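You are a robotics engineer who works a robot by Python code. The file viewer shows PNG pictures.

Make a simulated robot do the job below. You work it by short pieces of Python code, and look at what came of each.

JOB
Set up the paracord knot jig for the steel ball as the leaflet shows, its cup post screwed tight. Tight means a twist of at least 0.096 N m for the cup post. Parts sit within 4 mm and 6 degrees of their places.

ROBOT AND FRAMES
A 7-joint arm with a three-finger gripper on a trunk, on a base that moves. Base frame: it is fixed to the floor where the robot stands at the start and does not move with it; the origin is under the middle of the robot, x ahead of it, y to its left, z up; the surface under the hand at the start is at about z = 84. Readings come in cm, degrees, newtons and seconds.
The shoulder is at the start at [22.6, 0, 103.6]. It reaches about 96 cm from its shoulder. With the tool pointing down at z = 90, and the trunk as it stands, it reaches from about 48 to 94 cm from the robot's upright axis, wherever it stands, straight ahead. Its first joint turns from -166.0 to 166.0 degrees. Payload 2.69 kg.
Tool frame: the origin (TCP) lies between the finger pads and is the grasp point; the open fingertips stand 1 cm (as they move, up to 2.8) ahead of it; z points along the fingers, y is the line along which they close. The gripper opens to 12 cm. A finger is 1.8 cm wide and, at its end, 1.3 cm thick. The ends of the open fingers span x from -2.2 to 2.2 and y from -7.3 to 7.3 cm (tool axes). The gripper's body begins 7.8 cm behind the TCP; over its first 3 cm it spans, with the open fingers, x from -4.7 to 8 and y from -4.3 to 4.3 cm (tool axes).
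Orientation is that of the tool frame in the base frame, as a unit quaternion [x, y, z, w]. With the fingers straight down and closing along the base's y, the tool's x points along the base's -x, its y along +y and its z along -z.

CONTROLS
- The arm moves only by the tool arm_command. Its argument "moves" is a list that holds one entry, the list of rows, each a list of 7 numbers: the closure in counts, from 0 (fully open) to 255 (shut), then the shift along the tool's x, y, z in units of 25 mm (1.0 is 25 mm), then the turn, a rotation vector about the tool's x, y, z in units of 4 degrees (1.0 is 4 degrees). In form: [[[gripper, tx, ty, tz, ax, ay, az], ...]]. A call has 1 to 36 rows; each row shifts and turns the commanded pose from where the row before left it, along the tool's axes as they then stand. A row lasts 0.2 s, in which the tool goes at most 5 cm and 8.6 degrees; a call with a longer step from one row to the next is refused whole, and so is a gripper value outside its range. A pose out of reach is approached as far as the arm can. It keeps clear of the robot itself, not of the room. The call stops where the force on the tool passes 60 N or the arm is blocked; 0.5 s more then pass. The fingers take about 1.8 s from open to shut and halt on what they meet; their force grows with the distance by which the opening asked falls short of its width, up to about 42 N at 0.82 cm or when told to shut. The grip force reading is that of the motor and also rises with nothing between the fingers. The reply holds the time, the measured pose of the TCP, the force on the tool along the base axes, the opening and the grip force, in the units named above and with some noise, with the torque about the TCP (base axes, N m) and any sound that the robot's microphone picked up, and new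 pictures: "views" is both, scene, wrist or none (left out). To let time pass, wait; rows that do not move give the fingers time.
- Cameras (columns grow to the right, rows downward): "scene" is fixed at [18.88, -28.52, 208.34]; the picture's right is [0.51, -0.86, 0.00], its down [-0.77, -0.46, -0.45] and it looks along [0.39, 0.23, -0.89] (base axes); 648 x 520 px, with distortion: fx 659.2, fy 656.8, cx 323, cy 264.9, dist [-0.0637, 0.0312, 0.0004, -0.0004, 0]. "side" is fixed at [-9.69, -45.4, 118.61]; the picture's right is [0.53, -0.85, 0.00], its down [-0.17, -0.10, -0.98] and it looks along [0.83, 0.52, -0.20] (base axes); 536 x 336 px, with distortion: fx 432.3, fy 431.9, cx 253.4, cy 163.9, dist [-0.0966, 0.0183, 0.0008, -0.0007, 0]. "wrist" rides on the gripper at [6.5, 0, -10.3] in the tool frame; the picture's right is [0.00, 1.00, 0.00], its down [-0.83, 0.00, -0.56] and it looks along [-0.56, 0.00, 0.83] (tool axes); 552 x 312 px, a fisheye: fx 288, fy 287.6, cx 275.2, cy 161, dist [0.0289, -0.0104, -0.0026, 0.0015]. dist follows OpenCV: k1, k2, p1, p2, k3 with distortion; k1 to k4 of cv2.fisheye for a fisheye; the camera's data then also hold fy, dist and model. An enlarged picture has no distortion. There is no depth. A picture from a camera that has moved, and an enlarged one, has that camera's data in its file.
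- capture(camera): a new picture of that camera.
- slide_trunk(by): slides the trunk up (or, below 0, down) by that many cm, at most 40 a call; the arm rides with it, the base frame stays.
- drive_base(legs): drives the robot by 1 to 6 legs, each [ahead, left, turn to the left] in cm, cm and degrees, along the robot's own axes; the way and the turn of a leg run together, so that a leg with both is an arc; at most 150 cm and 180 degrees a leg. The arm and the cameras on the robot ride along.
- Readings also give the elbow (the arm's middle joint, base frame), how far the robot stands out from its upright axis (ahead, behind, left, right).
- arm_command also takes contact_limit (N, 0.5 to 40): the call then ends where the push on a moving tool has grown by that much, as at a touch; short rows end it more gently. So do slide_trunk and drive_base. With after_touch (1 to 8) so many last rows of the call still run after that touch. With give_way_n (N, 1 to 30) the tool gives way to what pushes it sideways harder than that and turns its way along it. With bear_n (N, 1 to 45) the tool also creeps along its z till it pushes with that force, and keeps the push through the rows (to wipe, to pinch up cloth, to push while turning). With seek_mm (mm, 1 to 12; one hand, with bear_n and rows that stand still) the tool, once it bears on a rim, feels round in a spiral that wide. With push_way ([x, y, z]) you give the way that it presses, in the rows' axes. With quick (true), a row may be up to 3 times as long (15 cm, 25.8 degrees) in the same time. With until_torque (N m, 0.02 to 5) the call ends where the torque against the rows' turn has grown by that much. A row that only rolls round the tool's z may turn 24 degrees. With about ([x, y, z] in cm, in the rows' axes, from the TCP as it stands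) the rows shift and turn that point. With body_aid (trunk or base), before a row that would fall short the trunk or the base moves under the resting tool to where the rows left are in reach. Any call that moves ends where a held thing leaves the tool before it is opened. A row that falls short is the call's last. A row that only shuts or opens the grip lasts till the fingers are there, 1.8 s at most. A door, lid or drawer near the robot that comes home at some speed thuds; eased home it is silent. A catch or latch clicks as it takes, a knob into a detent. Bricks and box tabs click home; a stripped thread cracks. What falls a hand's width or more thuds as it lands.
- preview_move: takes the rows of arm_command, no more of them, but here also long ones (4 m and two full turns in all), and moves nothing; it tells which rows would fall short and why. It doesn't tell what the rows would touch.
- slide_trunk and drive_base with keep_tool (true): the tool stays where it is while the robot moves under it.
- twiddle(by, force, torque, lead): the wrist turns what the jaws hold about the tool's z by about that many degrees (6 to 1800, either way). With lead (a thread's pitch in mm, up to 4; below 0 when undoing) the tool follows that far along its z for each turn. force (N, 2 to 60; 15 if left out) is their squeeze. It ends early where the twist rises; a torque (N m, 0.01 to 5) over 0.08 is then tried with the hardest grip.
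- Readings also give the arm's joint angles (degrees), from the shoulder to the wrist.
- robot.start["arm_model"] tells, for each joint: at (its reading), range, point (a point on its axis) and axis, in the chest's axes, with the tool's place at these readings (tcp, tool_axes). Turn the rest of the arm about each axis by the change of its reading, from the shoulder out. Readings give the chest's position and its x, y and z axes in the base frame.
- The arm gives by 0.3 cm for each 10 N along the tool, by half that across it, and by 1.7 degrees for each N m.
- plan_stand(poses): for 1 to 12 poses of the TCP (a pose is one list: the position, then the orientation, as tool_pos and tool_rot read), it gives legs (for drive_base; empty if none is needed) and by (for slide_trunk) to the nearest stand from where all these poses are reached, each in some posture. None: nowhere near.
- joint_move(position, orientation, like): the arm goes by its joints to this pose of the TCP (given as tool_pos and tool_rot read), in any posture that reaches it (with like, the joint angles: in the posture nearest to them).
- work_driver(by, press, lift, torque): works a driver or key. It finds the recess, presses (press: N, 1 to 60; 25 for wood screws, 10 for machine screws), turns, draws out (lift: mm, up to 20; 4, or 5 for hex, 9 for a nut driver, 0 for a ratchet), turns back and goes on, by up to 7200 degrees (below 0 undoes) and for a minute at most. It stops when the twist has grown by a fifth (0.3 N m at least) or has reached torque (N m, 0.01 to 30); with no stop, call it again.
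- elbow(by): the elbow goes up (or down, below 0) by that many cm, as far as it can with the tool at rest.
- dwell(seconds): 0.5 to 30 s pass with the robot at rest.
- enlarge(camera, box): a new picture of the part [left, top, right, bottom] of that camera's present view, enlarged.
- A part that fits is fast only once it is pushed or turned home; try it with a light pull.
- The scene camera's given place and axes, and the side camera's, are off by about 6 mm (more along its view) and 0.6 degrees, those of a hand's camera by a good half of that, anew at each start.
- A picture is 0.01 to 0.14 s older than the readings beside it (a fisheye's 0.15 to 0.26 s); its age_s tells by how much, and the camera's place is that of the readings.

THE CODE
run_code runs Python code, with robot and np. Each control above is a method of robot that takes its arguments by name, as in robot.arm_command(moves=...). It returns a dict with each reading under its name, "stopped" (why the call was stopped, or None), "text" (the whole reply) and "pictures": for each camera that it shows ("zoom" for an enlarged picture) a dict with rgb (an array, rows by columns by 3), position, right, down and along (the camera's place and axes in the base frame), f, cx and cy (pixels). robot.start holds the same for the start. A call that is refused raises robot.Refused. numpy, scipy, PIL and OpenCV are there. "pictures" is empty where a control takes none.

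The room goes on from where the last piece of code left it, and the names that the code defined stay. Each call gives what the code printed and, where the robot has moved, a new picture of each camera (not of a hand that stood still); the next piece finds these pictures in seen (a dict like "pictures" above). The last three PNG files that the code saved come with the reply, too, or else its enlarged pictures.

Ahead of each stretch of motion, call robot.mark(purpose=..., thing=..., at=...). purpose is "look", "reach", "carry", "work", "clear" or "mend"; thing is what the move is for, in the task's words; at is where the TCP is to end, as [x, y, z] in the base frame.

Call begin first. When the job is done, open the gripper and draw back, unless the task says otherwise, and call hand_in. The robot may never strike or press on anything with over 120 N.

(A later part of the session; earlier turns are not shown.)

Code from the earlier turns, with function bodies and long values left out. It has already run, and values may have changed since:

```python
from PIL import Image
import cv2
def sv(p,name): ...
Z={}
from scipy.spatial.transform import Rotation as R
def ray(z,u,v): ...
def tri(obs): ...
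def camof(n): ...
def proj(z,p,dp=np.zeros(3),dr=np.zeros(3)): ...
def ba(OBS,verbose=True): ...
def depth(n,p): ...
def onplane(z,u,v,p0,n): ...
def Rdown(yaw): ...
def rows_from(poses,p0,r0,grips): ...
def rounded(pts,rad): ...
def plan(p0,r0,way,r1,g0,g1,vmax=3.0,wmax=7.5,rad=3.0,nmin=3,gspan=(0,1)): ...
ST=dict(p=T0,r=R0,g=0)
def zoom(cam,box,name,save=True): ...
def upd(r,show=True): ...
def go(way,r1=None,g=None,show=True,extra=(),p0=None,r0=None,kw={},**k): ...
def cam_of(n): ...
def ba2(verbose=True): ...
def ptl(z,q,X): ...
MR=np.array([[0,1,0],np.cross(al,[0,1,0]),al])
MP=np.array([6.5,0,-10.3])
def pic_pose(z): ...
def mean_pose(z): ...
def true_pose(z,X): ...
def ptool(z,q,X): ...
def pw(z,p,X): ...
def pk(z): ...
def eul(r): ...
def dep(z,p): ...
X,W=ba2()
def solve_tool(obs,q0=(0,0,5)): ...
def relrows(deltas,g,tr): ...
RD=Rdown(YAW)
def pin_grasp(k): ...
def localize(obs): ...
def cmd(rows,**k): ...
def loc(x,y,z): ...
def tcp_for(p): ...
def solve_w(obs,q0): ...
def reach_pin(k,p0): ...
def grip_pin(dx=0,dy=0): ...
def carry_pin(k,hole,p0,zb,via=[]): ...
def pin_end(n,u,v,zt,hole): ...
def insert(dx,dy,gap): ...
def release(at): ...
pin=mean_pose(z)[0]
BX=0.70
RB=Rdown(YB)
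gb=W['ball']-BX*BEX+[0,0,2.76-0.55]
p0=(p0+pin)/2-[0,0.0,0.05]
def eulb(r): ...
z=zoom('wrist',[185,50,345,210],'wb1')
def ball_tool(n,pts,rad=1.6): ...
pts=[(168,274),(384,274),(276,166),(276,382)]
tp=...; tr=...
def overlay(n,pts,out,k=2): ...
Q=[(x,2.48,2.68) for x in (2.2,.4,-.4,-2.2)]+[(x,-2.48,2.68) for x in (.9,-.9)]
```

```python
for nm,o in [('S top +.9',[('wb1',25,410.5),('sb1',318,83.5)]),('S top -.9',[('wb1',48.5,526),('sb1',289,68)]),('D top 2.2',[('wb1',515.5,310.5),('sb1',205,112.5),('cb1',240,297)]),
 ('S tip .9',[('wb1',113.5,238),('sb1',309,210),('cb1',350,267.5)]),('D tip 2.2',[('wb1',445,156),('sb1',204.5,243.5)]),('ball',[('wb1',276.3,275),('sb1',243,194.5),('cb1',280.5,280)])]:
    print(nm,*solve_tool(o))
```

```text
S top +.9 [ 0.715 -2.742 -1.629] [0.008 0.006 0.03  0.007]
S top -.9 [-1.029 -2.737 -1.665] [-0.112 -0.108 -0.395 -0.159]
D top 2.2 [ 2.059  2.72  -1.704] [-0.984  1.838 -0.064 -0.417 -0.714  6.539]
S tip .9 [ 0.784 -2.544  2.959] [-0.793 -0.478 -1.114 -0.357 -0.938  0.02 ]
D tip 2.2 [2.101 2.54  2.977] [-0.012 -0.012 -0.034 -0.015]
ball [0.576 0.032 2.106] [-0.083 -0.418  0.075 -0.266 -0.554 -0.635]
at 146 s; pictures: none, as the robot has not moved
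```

```python
GB=198
r=cmd([[170,0,0.03/2.5,-0.25/2.5,0,0,0],[GB,0,0,0,0,0,0],[GB,0,0,0,0,0,0]])
z=zoom('wrist',[185,50,345,210],'wb2'); print(mean_pose(z)[0],eulb(mean_pose(z)[1]))
zoom('side',[310,205,400,261],'sb2')
```

```text
t: 147.3
tool_pos: [71.03, -18.16, 89.45]
tool_rot: [-0.447, 0.895, 0.0, 0.0]
wrist_force: [0.8, -0.3, 0.4]
mean force: [-0.25, -0.13, 0.25]
moment: [-0.01, 0.01, 0.04]
finger_gap: 3.16
grip_force: 16.7
joint angles: [-29.3, 100.0, 85.5, 98.1, 79.5, 93.0, 57.7]
elbow: [55.47, 14.15, 110.34]
joints allow a turn about the tool's z of: [110.0, -230.0]
trunk travel left (down, up): [-61.6, -0.3]
robot x, y, heading: [0.2, 0.19, -0.0]
stands out: [76.0, 30.6, 30.6, 30.6]
chest position: [12.6, 0.04, 103.95]
chest axes: [[1.0, 0.0, 0.0], [0.0, 1.0, 0.0], [0.0, 0.0, 1.0]]
[ 71.01  -18.08   89.378] [-0.076  0.007 -0.049]
at 147 s; pictures: scene, wrist, side, wb2.png, sb2.png
```

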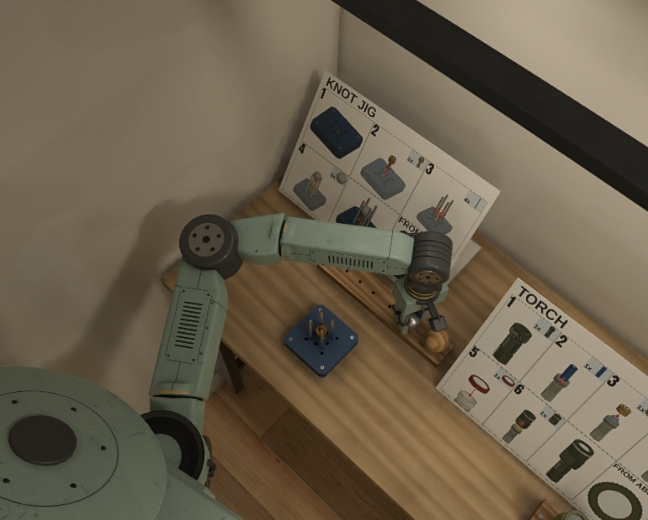

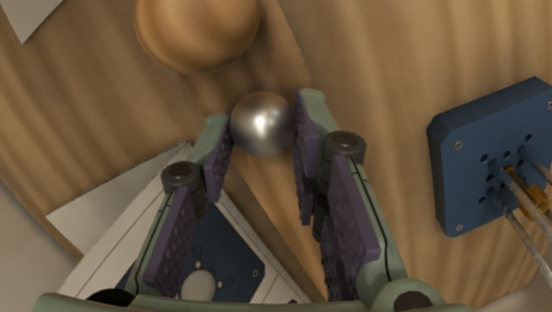

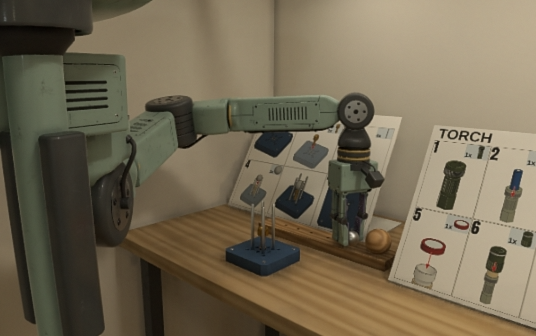

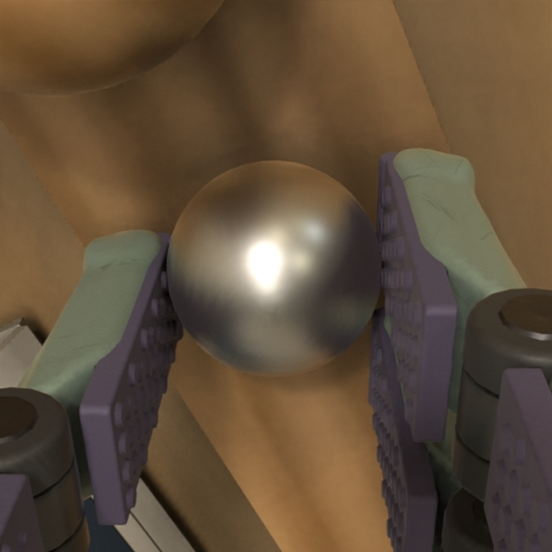

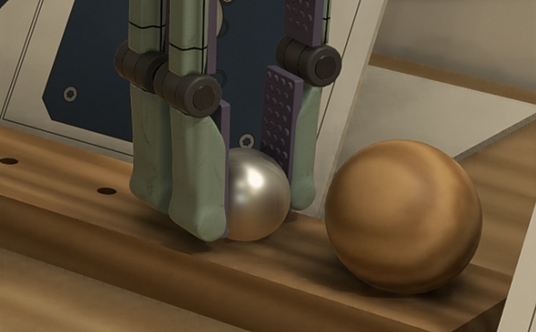

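```python
bq=ball_tool('wb2',[(167,267.5),(380,267.5),(273.5,160.5),(273.5,375)]); print(bq)
bq=np.array([0.58,0,2.35])
p0=W['ball']-RB.apply(bq)
h=np.array([W['ctr'][0],W['ctr'][1],96.15])-RB.apply(bq); print(p0,h)
robot.mark(purpose='carry',thing='steel ball',at=[float(h[0]),float(h[1]),93.9])
r=go([[p0[0],p0[1],100.8],[h[0],h[1],100.8],h],RB,p0=p0,r0=RB,rad=5.0,vmax=2.0)
z=zoom('wrist',[195,40,335,180],'wb3'); print(mean_pose(z)[0],eulb(mean_pose(z)[1]))
zoom('side',[218,178,308,234],'sb3')
zoom('scene',[268,280,376,366],'cb3')
```

```text
[ 0.576 -0.007  2.282]
[ 71.125 -18.166  89.205] [59.182 -4.492 98.5  ]
t: 152.0
tool_pos: [59.18, -4.39, 98.74]
tool_rot: [-0.447, 0.895, 0.0, 0.0]
wrist_force: [-0.6, 0.0, -0.2]
moment: [-0.01, 0.01, 0.0]
finger_gap: 3.16
grip_force: 16.4
joint angles: [-58.2, 106.4, 68.2, 121.7, 64.4, 98.9, 58.5]
elbow: [43.62, 27.08, 115.02]
joints allow a turn about the tool's z of: [120.0, -240.0]
trunk travel left (down, up): [-61.6, -0.3]
robot x, y, heading: [0.2, 0.19, -0.0]
stands out: [64.1, 30.6, 33.7, 30.6]
chest position: [12.61, 0.04, 103.95]
chest axes: [[1.0, 0.0, -0.0001], [0.0, 1.0, 0.0], [0.0001, 0.0, 1.0]]
[59.203 -4.382 98.749] [ 0.021  0.048 -0.047]
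at 152 s; pictures: scene, wrist, side, wb3.png, sb3.png, cb3.png
```

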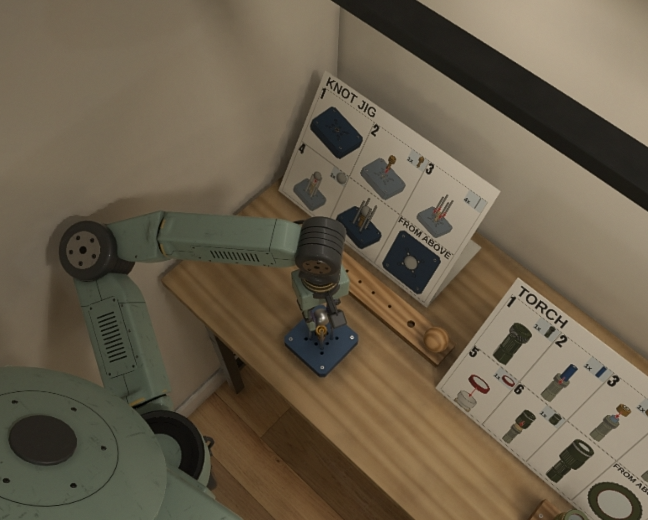

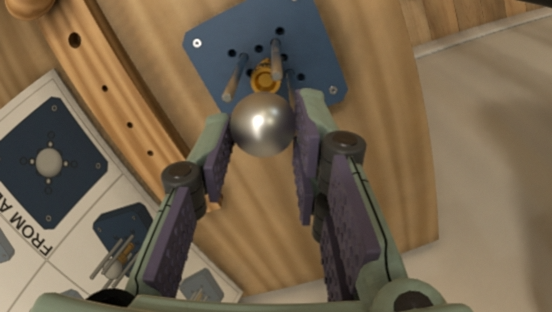

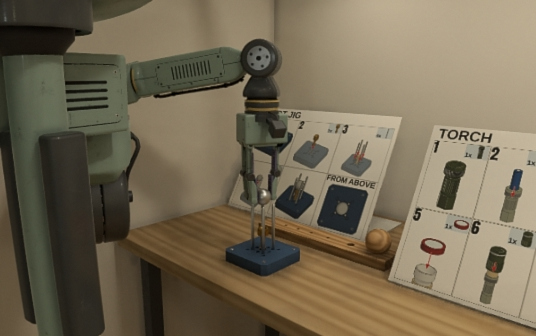

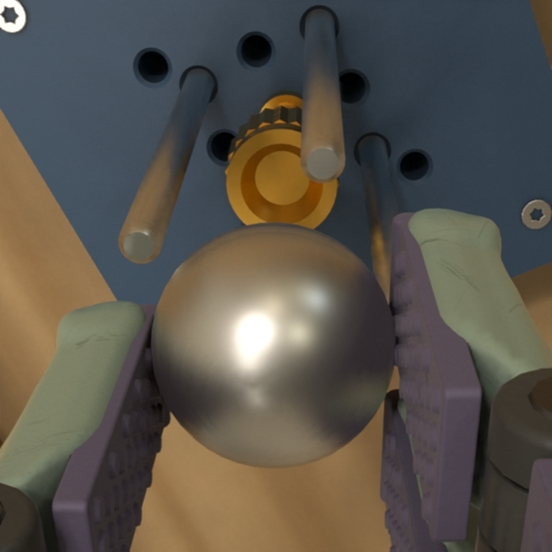

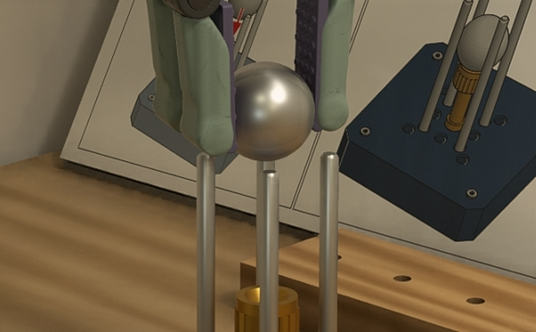

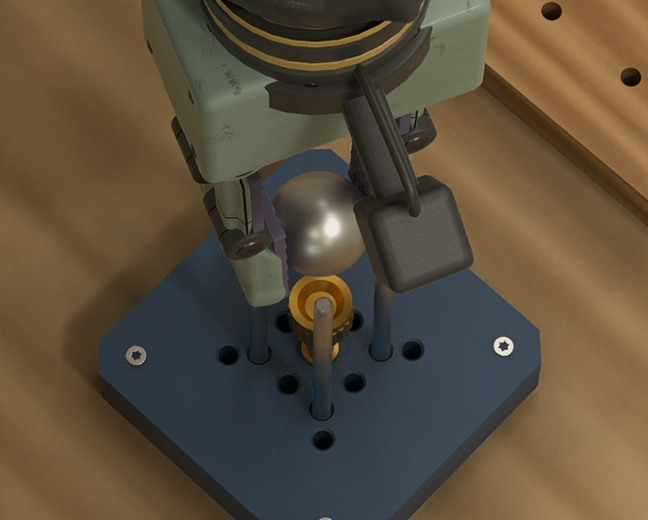

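```python
tp,tr=localize([('scrFR','wb3',9.5,14.5),('scrNL','wb3',536.5,214.5),('hFRo','wb3',152.5,67),('hR','wb3',255.5,49.5),('hNLo','wb3',415,165.5),('hN','wb3',352,87)]); print(tp,eulb(tr))
T=lambda p: tr.inv().apply(p-tp)
print('ball',ball_tool('wb3',[(151.5,346),(395,346),(273,224),(273,468)]),*solve_tool([('wb3',273.3,346.5),('sb3',265,111),('cb3',320,223.5)]))
print('FR top',*solve_tool([('wb3',139,247),('sb3',330,154.5)]))
print('NR top',*solve_tool([('wb3',323,164.5),('sb3',268.5,173),('cb3',323,305.5)]))
for hh in ['hFL','hNL','hNR','hFR']: print(hh,T(W[hh]+[0,0,9.23]))
print('cup',T(W['cup']))
print('NL top',T(solve_w([('cip1',257,186),('sb3',205,155)],W['hNL'])[0]))
for nm,o in [('S tip .9',[('wb3',155,308),('sb3',316,129.5)]),('D tip 2.2',[('wb3',392,216),('sb3',236.5,149.5)])]: print(nm,*solve_tool(o))
```

```text
loc [ 0.034  0.053 -0.09   0.011 -0.003 -0.049] rms px 0.7103979439764417
[59.237 -4.329 98.659] [ 0.032  0.045 -0.096]
ball [ 0.57  -0.002  2.251] [ 0.548 -0.021  2.355] [-0.545 -0.786 -0.186 -0.41  -1.587 -1.031]
FR top [ 1.368 -1.94   3.798] [-0.364 -0.132 -0.913 -0.005]
NR top [2.536 0.647 3.814] [-0.105 -0.516  0.196  0.033 -0.847 -1.071]
hFL [-1.137 -0.756  3.741]
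hNL [0.046 1.821 3.744]
hNR [2.623 0.638 3.743]
hFR [ 1.44  -1.939  3.74 ]
cup [ 0.752 -0.063  8.552]
NL top [0.012 1.812 3.8  ]
S tip .9 [ 0.759 -1.679  3.094] [-0.604 -0.236 -1.549 -0.068]
D tip 2.2 [2.079 1.554 3.078] [0.085 0.045 0.224 0.052]
at 152 s; pictures: none, as the robot has not moved
```

```python
d=[[.09,-.025,.15],[.06,-.015,.25]]+[[0,0,.18]]*7+[[0,0,.35]]*8+[[0,0,.1]]*8
r=cmd([[GB,a/2.5,b/2.5,c/2.5,0,0,0] for a,b,c in d],contact_limit=3)
z=zoom('wrist',[195,50,335,200],'wb4'); print(mean_pose(z)[0],eulb(mean_pose(z)[1]))
zoom('side',[213,192,313,256],'sb4')
zoom('scene',[268,280,376,366],'cb4')
```

```text
t: 156.7
tool_pos: [59.05, -4.6, 94.29]
tool_rot: [-0.447, 0.895, 0.0, 0.0]
wrist_force: [-0.2, -0.5, -1.6]
moment: [0.0, 0.04, 0.0]
finger_gap: 3.16
grip_force: 16.2
joint angles: [-58.4, 103.4, 73.3, 125.4, 69.5, 95.4, 57.2]
elbow: [43.74, 27.81, 113.07]
joints allow a turn about the tool's z of: [120.0, -230.0]
trunk travel left (down, up): [-61.6, -0.3]
robot x, y, heading: [0.2, 0.19, -0.0]
stands out: [64.0, 30.6, 34.2, 30.6]
chest position: [12.6, 0.04, 103.94]
chest axes: [[1.0, 0.0, 0.0], [0.0, 1.0, 0.0], [0.0, 0.0, 1.0]]
stopped in row 21: the force on the tool changed by as much as was asked; the commanded pose now lies on the row's line, as far along as the tool got
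[59.103 -4.506 94.249] [ 0.003  0.021 -0.056]
at 157 s; pictures: scene, wrist, side, wb4.png, sb4.png, cb4.png
```

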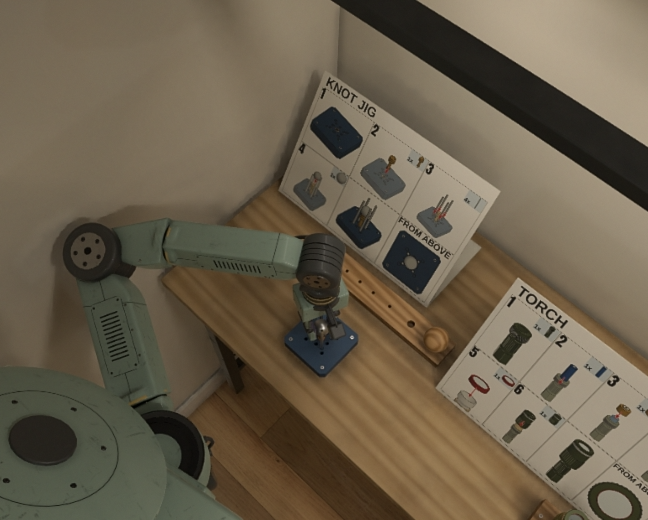

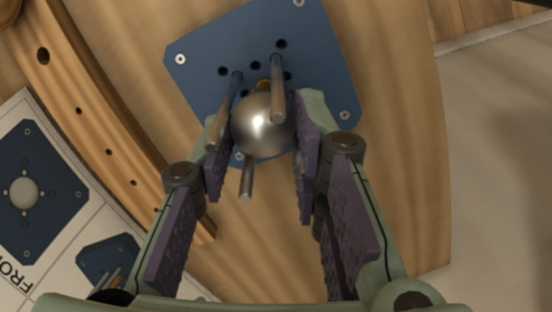

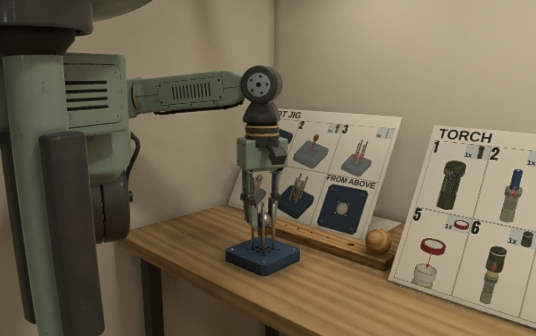

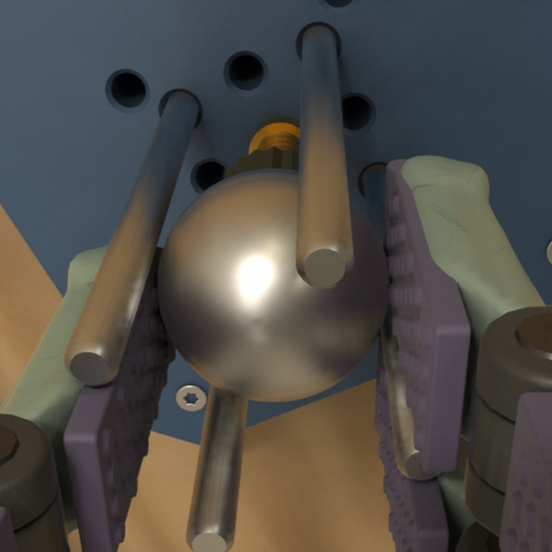

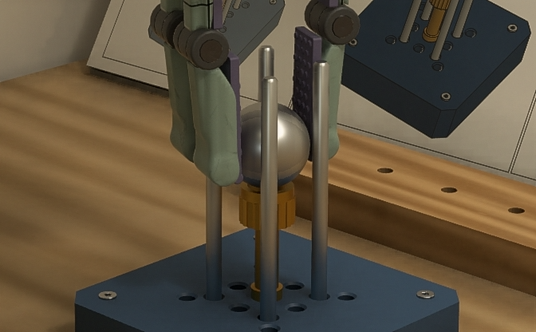

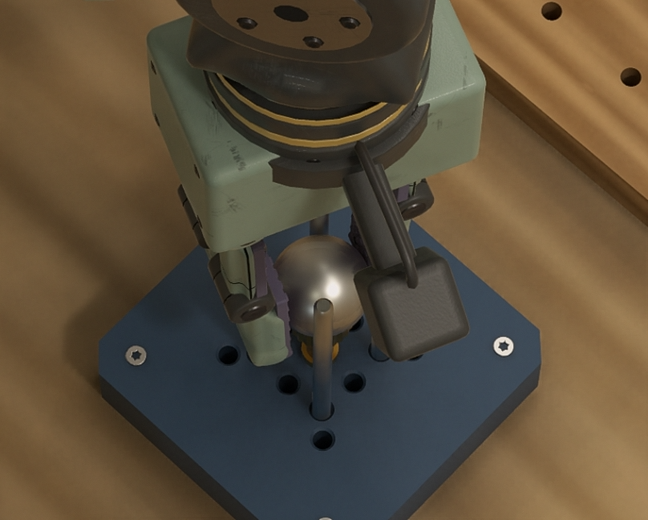

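```python
r=cmd([[GB,0,0,0.18/2.5,0,0,0],[GB,0,0,0,0,0,0]])
robot.mark(purpose='clear',thing='steel ball',at=[53.0,-16.0,107.0])
r=cmd([[140,0,0,0,0,0,0]])
z=zoom('wrist',[185,50,345,210],'wb5')
zoom('side',[213,192,313,256],'sb5')
```

```text
t: 157.2
tool_pos: [59.14, -4.52, 94.19]
tool_rot: [-0.447, 0.895, 0.0, 0.0]
wrist_force: [0.0, 0.2, -0.6]
moment: [0.0, -0.01, 0.01]
finger_gap: 3.16
grip_force: 16.1
joint angles: [-58.4, 103.3, 73.4, 125.4, 69.6, 95.3, 57.2]
elbow: [43.67, 27.73, 113.07]
joints allow a turn about the tool's z of: [120.0, -230.0]
trunk travel left (down, up): [-61.6, -0.3]
robot x, y, heading: [0.2, 0.19, -0.0]
stands out: [64.0, 30.6, 34.3, 30.6]
chest position: [12.61, 0.04, 103.94]
chest axes: [[1.0, 0.0, -0.0001], [0.0, 1.0, 0.0], [0.0001, 0.0, 1.0]]
t: 158.0
tool_pos: [59.14, -4.52, 94.19]
tool_rot: [-0.447, 0.895, 0.0, 0.0]
wrist_force: [-0.5, 0.7, 0.2]
mean force: [-0.08, 0.4, -0.33]
moment: [0.03, -0.01, -0.02]
finger_gap: 5.37
grip_force: 0.0
joint angles: [-58.4, 103.3, 73.5, 125.4, 69.6, 95.3, 57.2]
elbow: [43.67, 27.73, 113.07]
joints allow a turn about the tool's z of: [120.0, -230.0]
trunk travel left (down, up): [-61.6, -0.3]
robot x, y, heading: [0.2, 0.19, -0.0]
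stands out: [64.0, 30.6, 34.3, 30.6]
chest position: [12.6, 0.04, 103.95]
chest axes: [[1.0, 0.0, 0.0], [0.0, 1.0, 0.0], [0.0, 0.0, 1.0]]
at 158 s; pictures: scene, wrist, side, wb5.png, sb5.png
```

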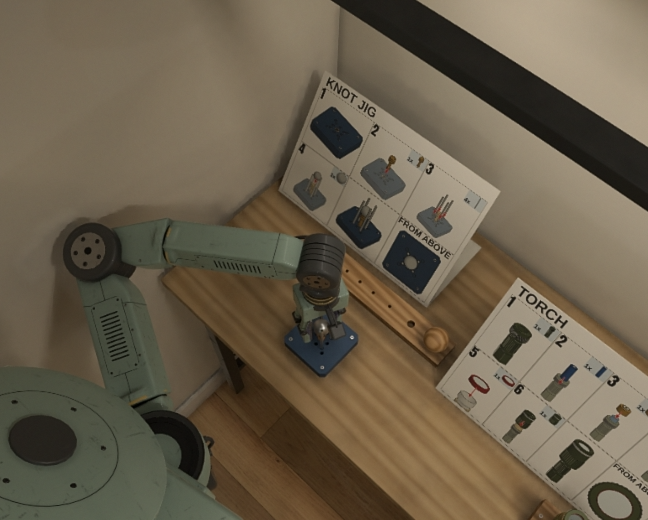

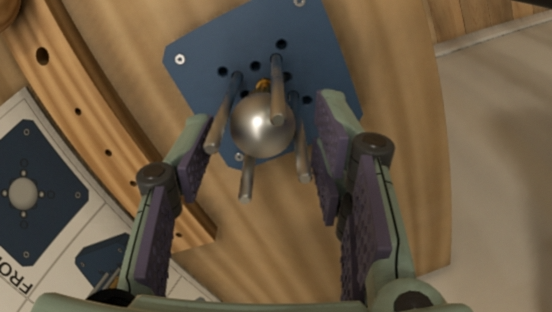

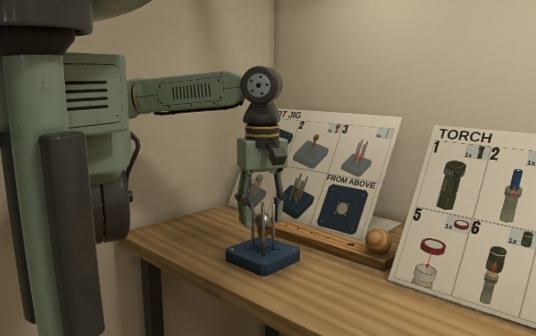

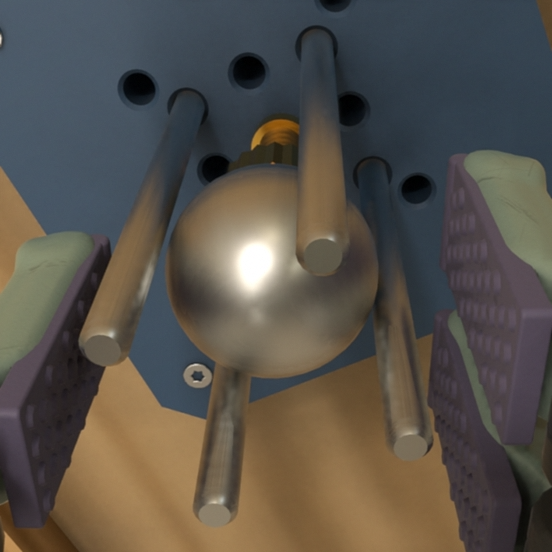

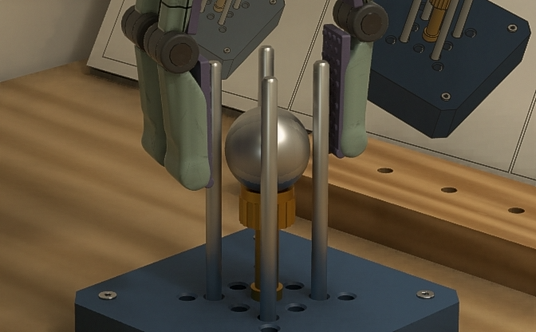

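```python
p0=np.array([59.12,-4.52,94.15])
robot.mark(purpose='clear',thing='steel ball',at=[63.0,-9.0,110.0])
r=go([[p0[0],p0[1],103.0],[63.0,-9.0,110.0]],RB,g=60,p0=p0,r0=RB,rad=3.5,vmax=2.6)
zoom('side',[205,190,335,272],'sfin')
zoom('scene',[268,290,376,376],'cfin')
zoom('wrist',[250,10,370,130],'wfin')
```

```text
t: 160.6
tool_pos: [62.96, -9.02, 109.88]
tool_rot: [-0.444, 0.896, -0.001, -0.002]
wrist_force: [-0.1, -0.6, -0.6]
moment: [-0.01, 0.0, -0.01]
finger_gap: 9.23
grip_force: 0.0
joint angles: [-46.5, 115.9, 64.0, 101.7, 57.7, 107.3, 60.8]
elbow: [46.55, 20.84, 120.87]
joints allow a turn about the tool's z of: [110.0, -230.0]
trunk travel left (down, up): [-61.6, -0.3]
robot x, y, heading: [0.2, 0.19, -0.0]
stands out: [68.7, 30.6, 30.6, 30.6]
chest position: [12.6, 0.04, 103.95]
chest axes: [[1.0, 0.0, 0.0], [0.0, 1.0, 0.0], [0.0, 0.0, 1.0]]
at 161 s; pictures: scene, wrist, side, sfin.png, cfin.png, wfin.png
```

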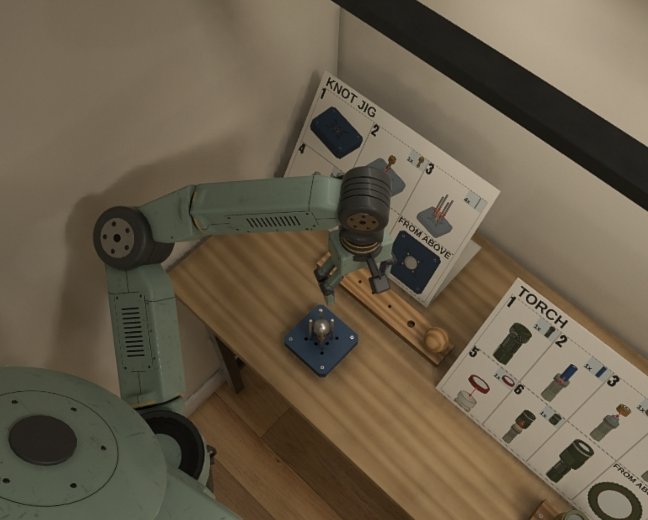

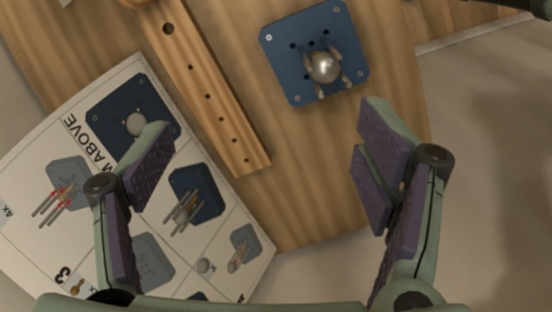

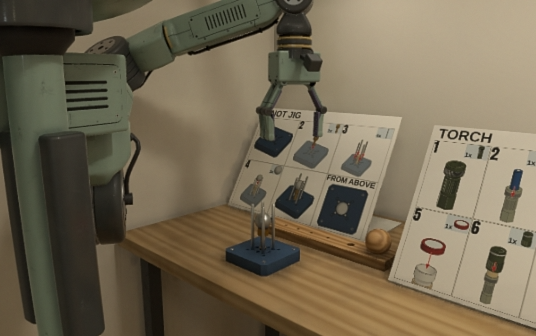

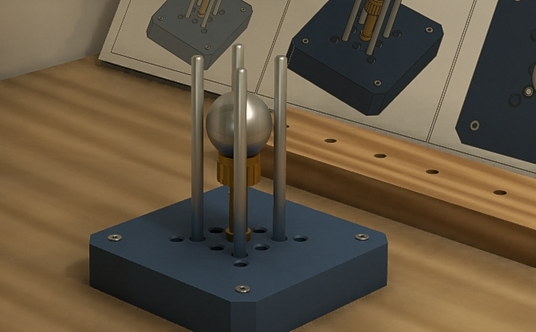

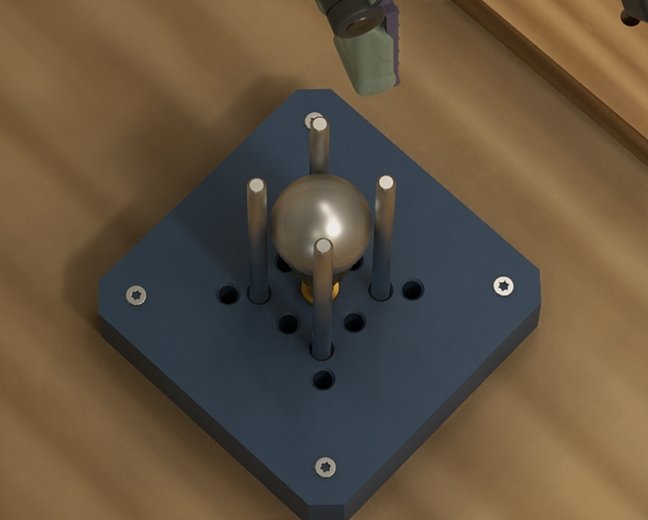

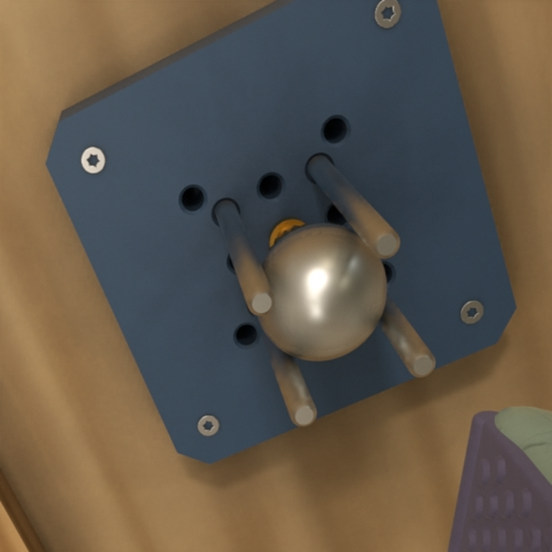

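```python
for hh,o in [('hNL',[('sfin',197.5,57),('cfin',256.5,185)]),('hFL',[('sfin',238,45.5),('cfin',319.5,123.5)]),('hNR',[('sfin',241.5,69.5),('cfin',323,245)]),('hFR',[('sfin',281.5,57),('cfin',386.5,182)]),('ctr',[('sfin',239.5,124),('cfin',321.5,224.5)])]:
    q,e=solve_w(o,W[hh]); print(hh,q-W[hh],e)
```

```text
hNL [0.06  0.033 9.174] [-0.071 -0.     0.046 -0.   ]
hFL [0.055 0.043 9.161] [-0.134 -0.     0.085  0.   ]
hNR [0.046 0.028 9.161] [-0.726 -0.001  0.476  0.003]
hFR [0.055 0.039 9.166] [-0.242  0.001  0.156  0.003]
ctr [0.049 0.009 5.831] [-0.131 -0.     0.086  0.   ]
at 161 s; pictures: none, as the robot has not moved
```

Request:
hand_in()

```text
Handed in.
```

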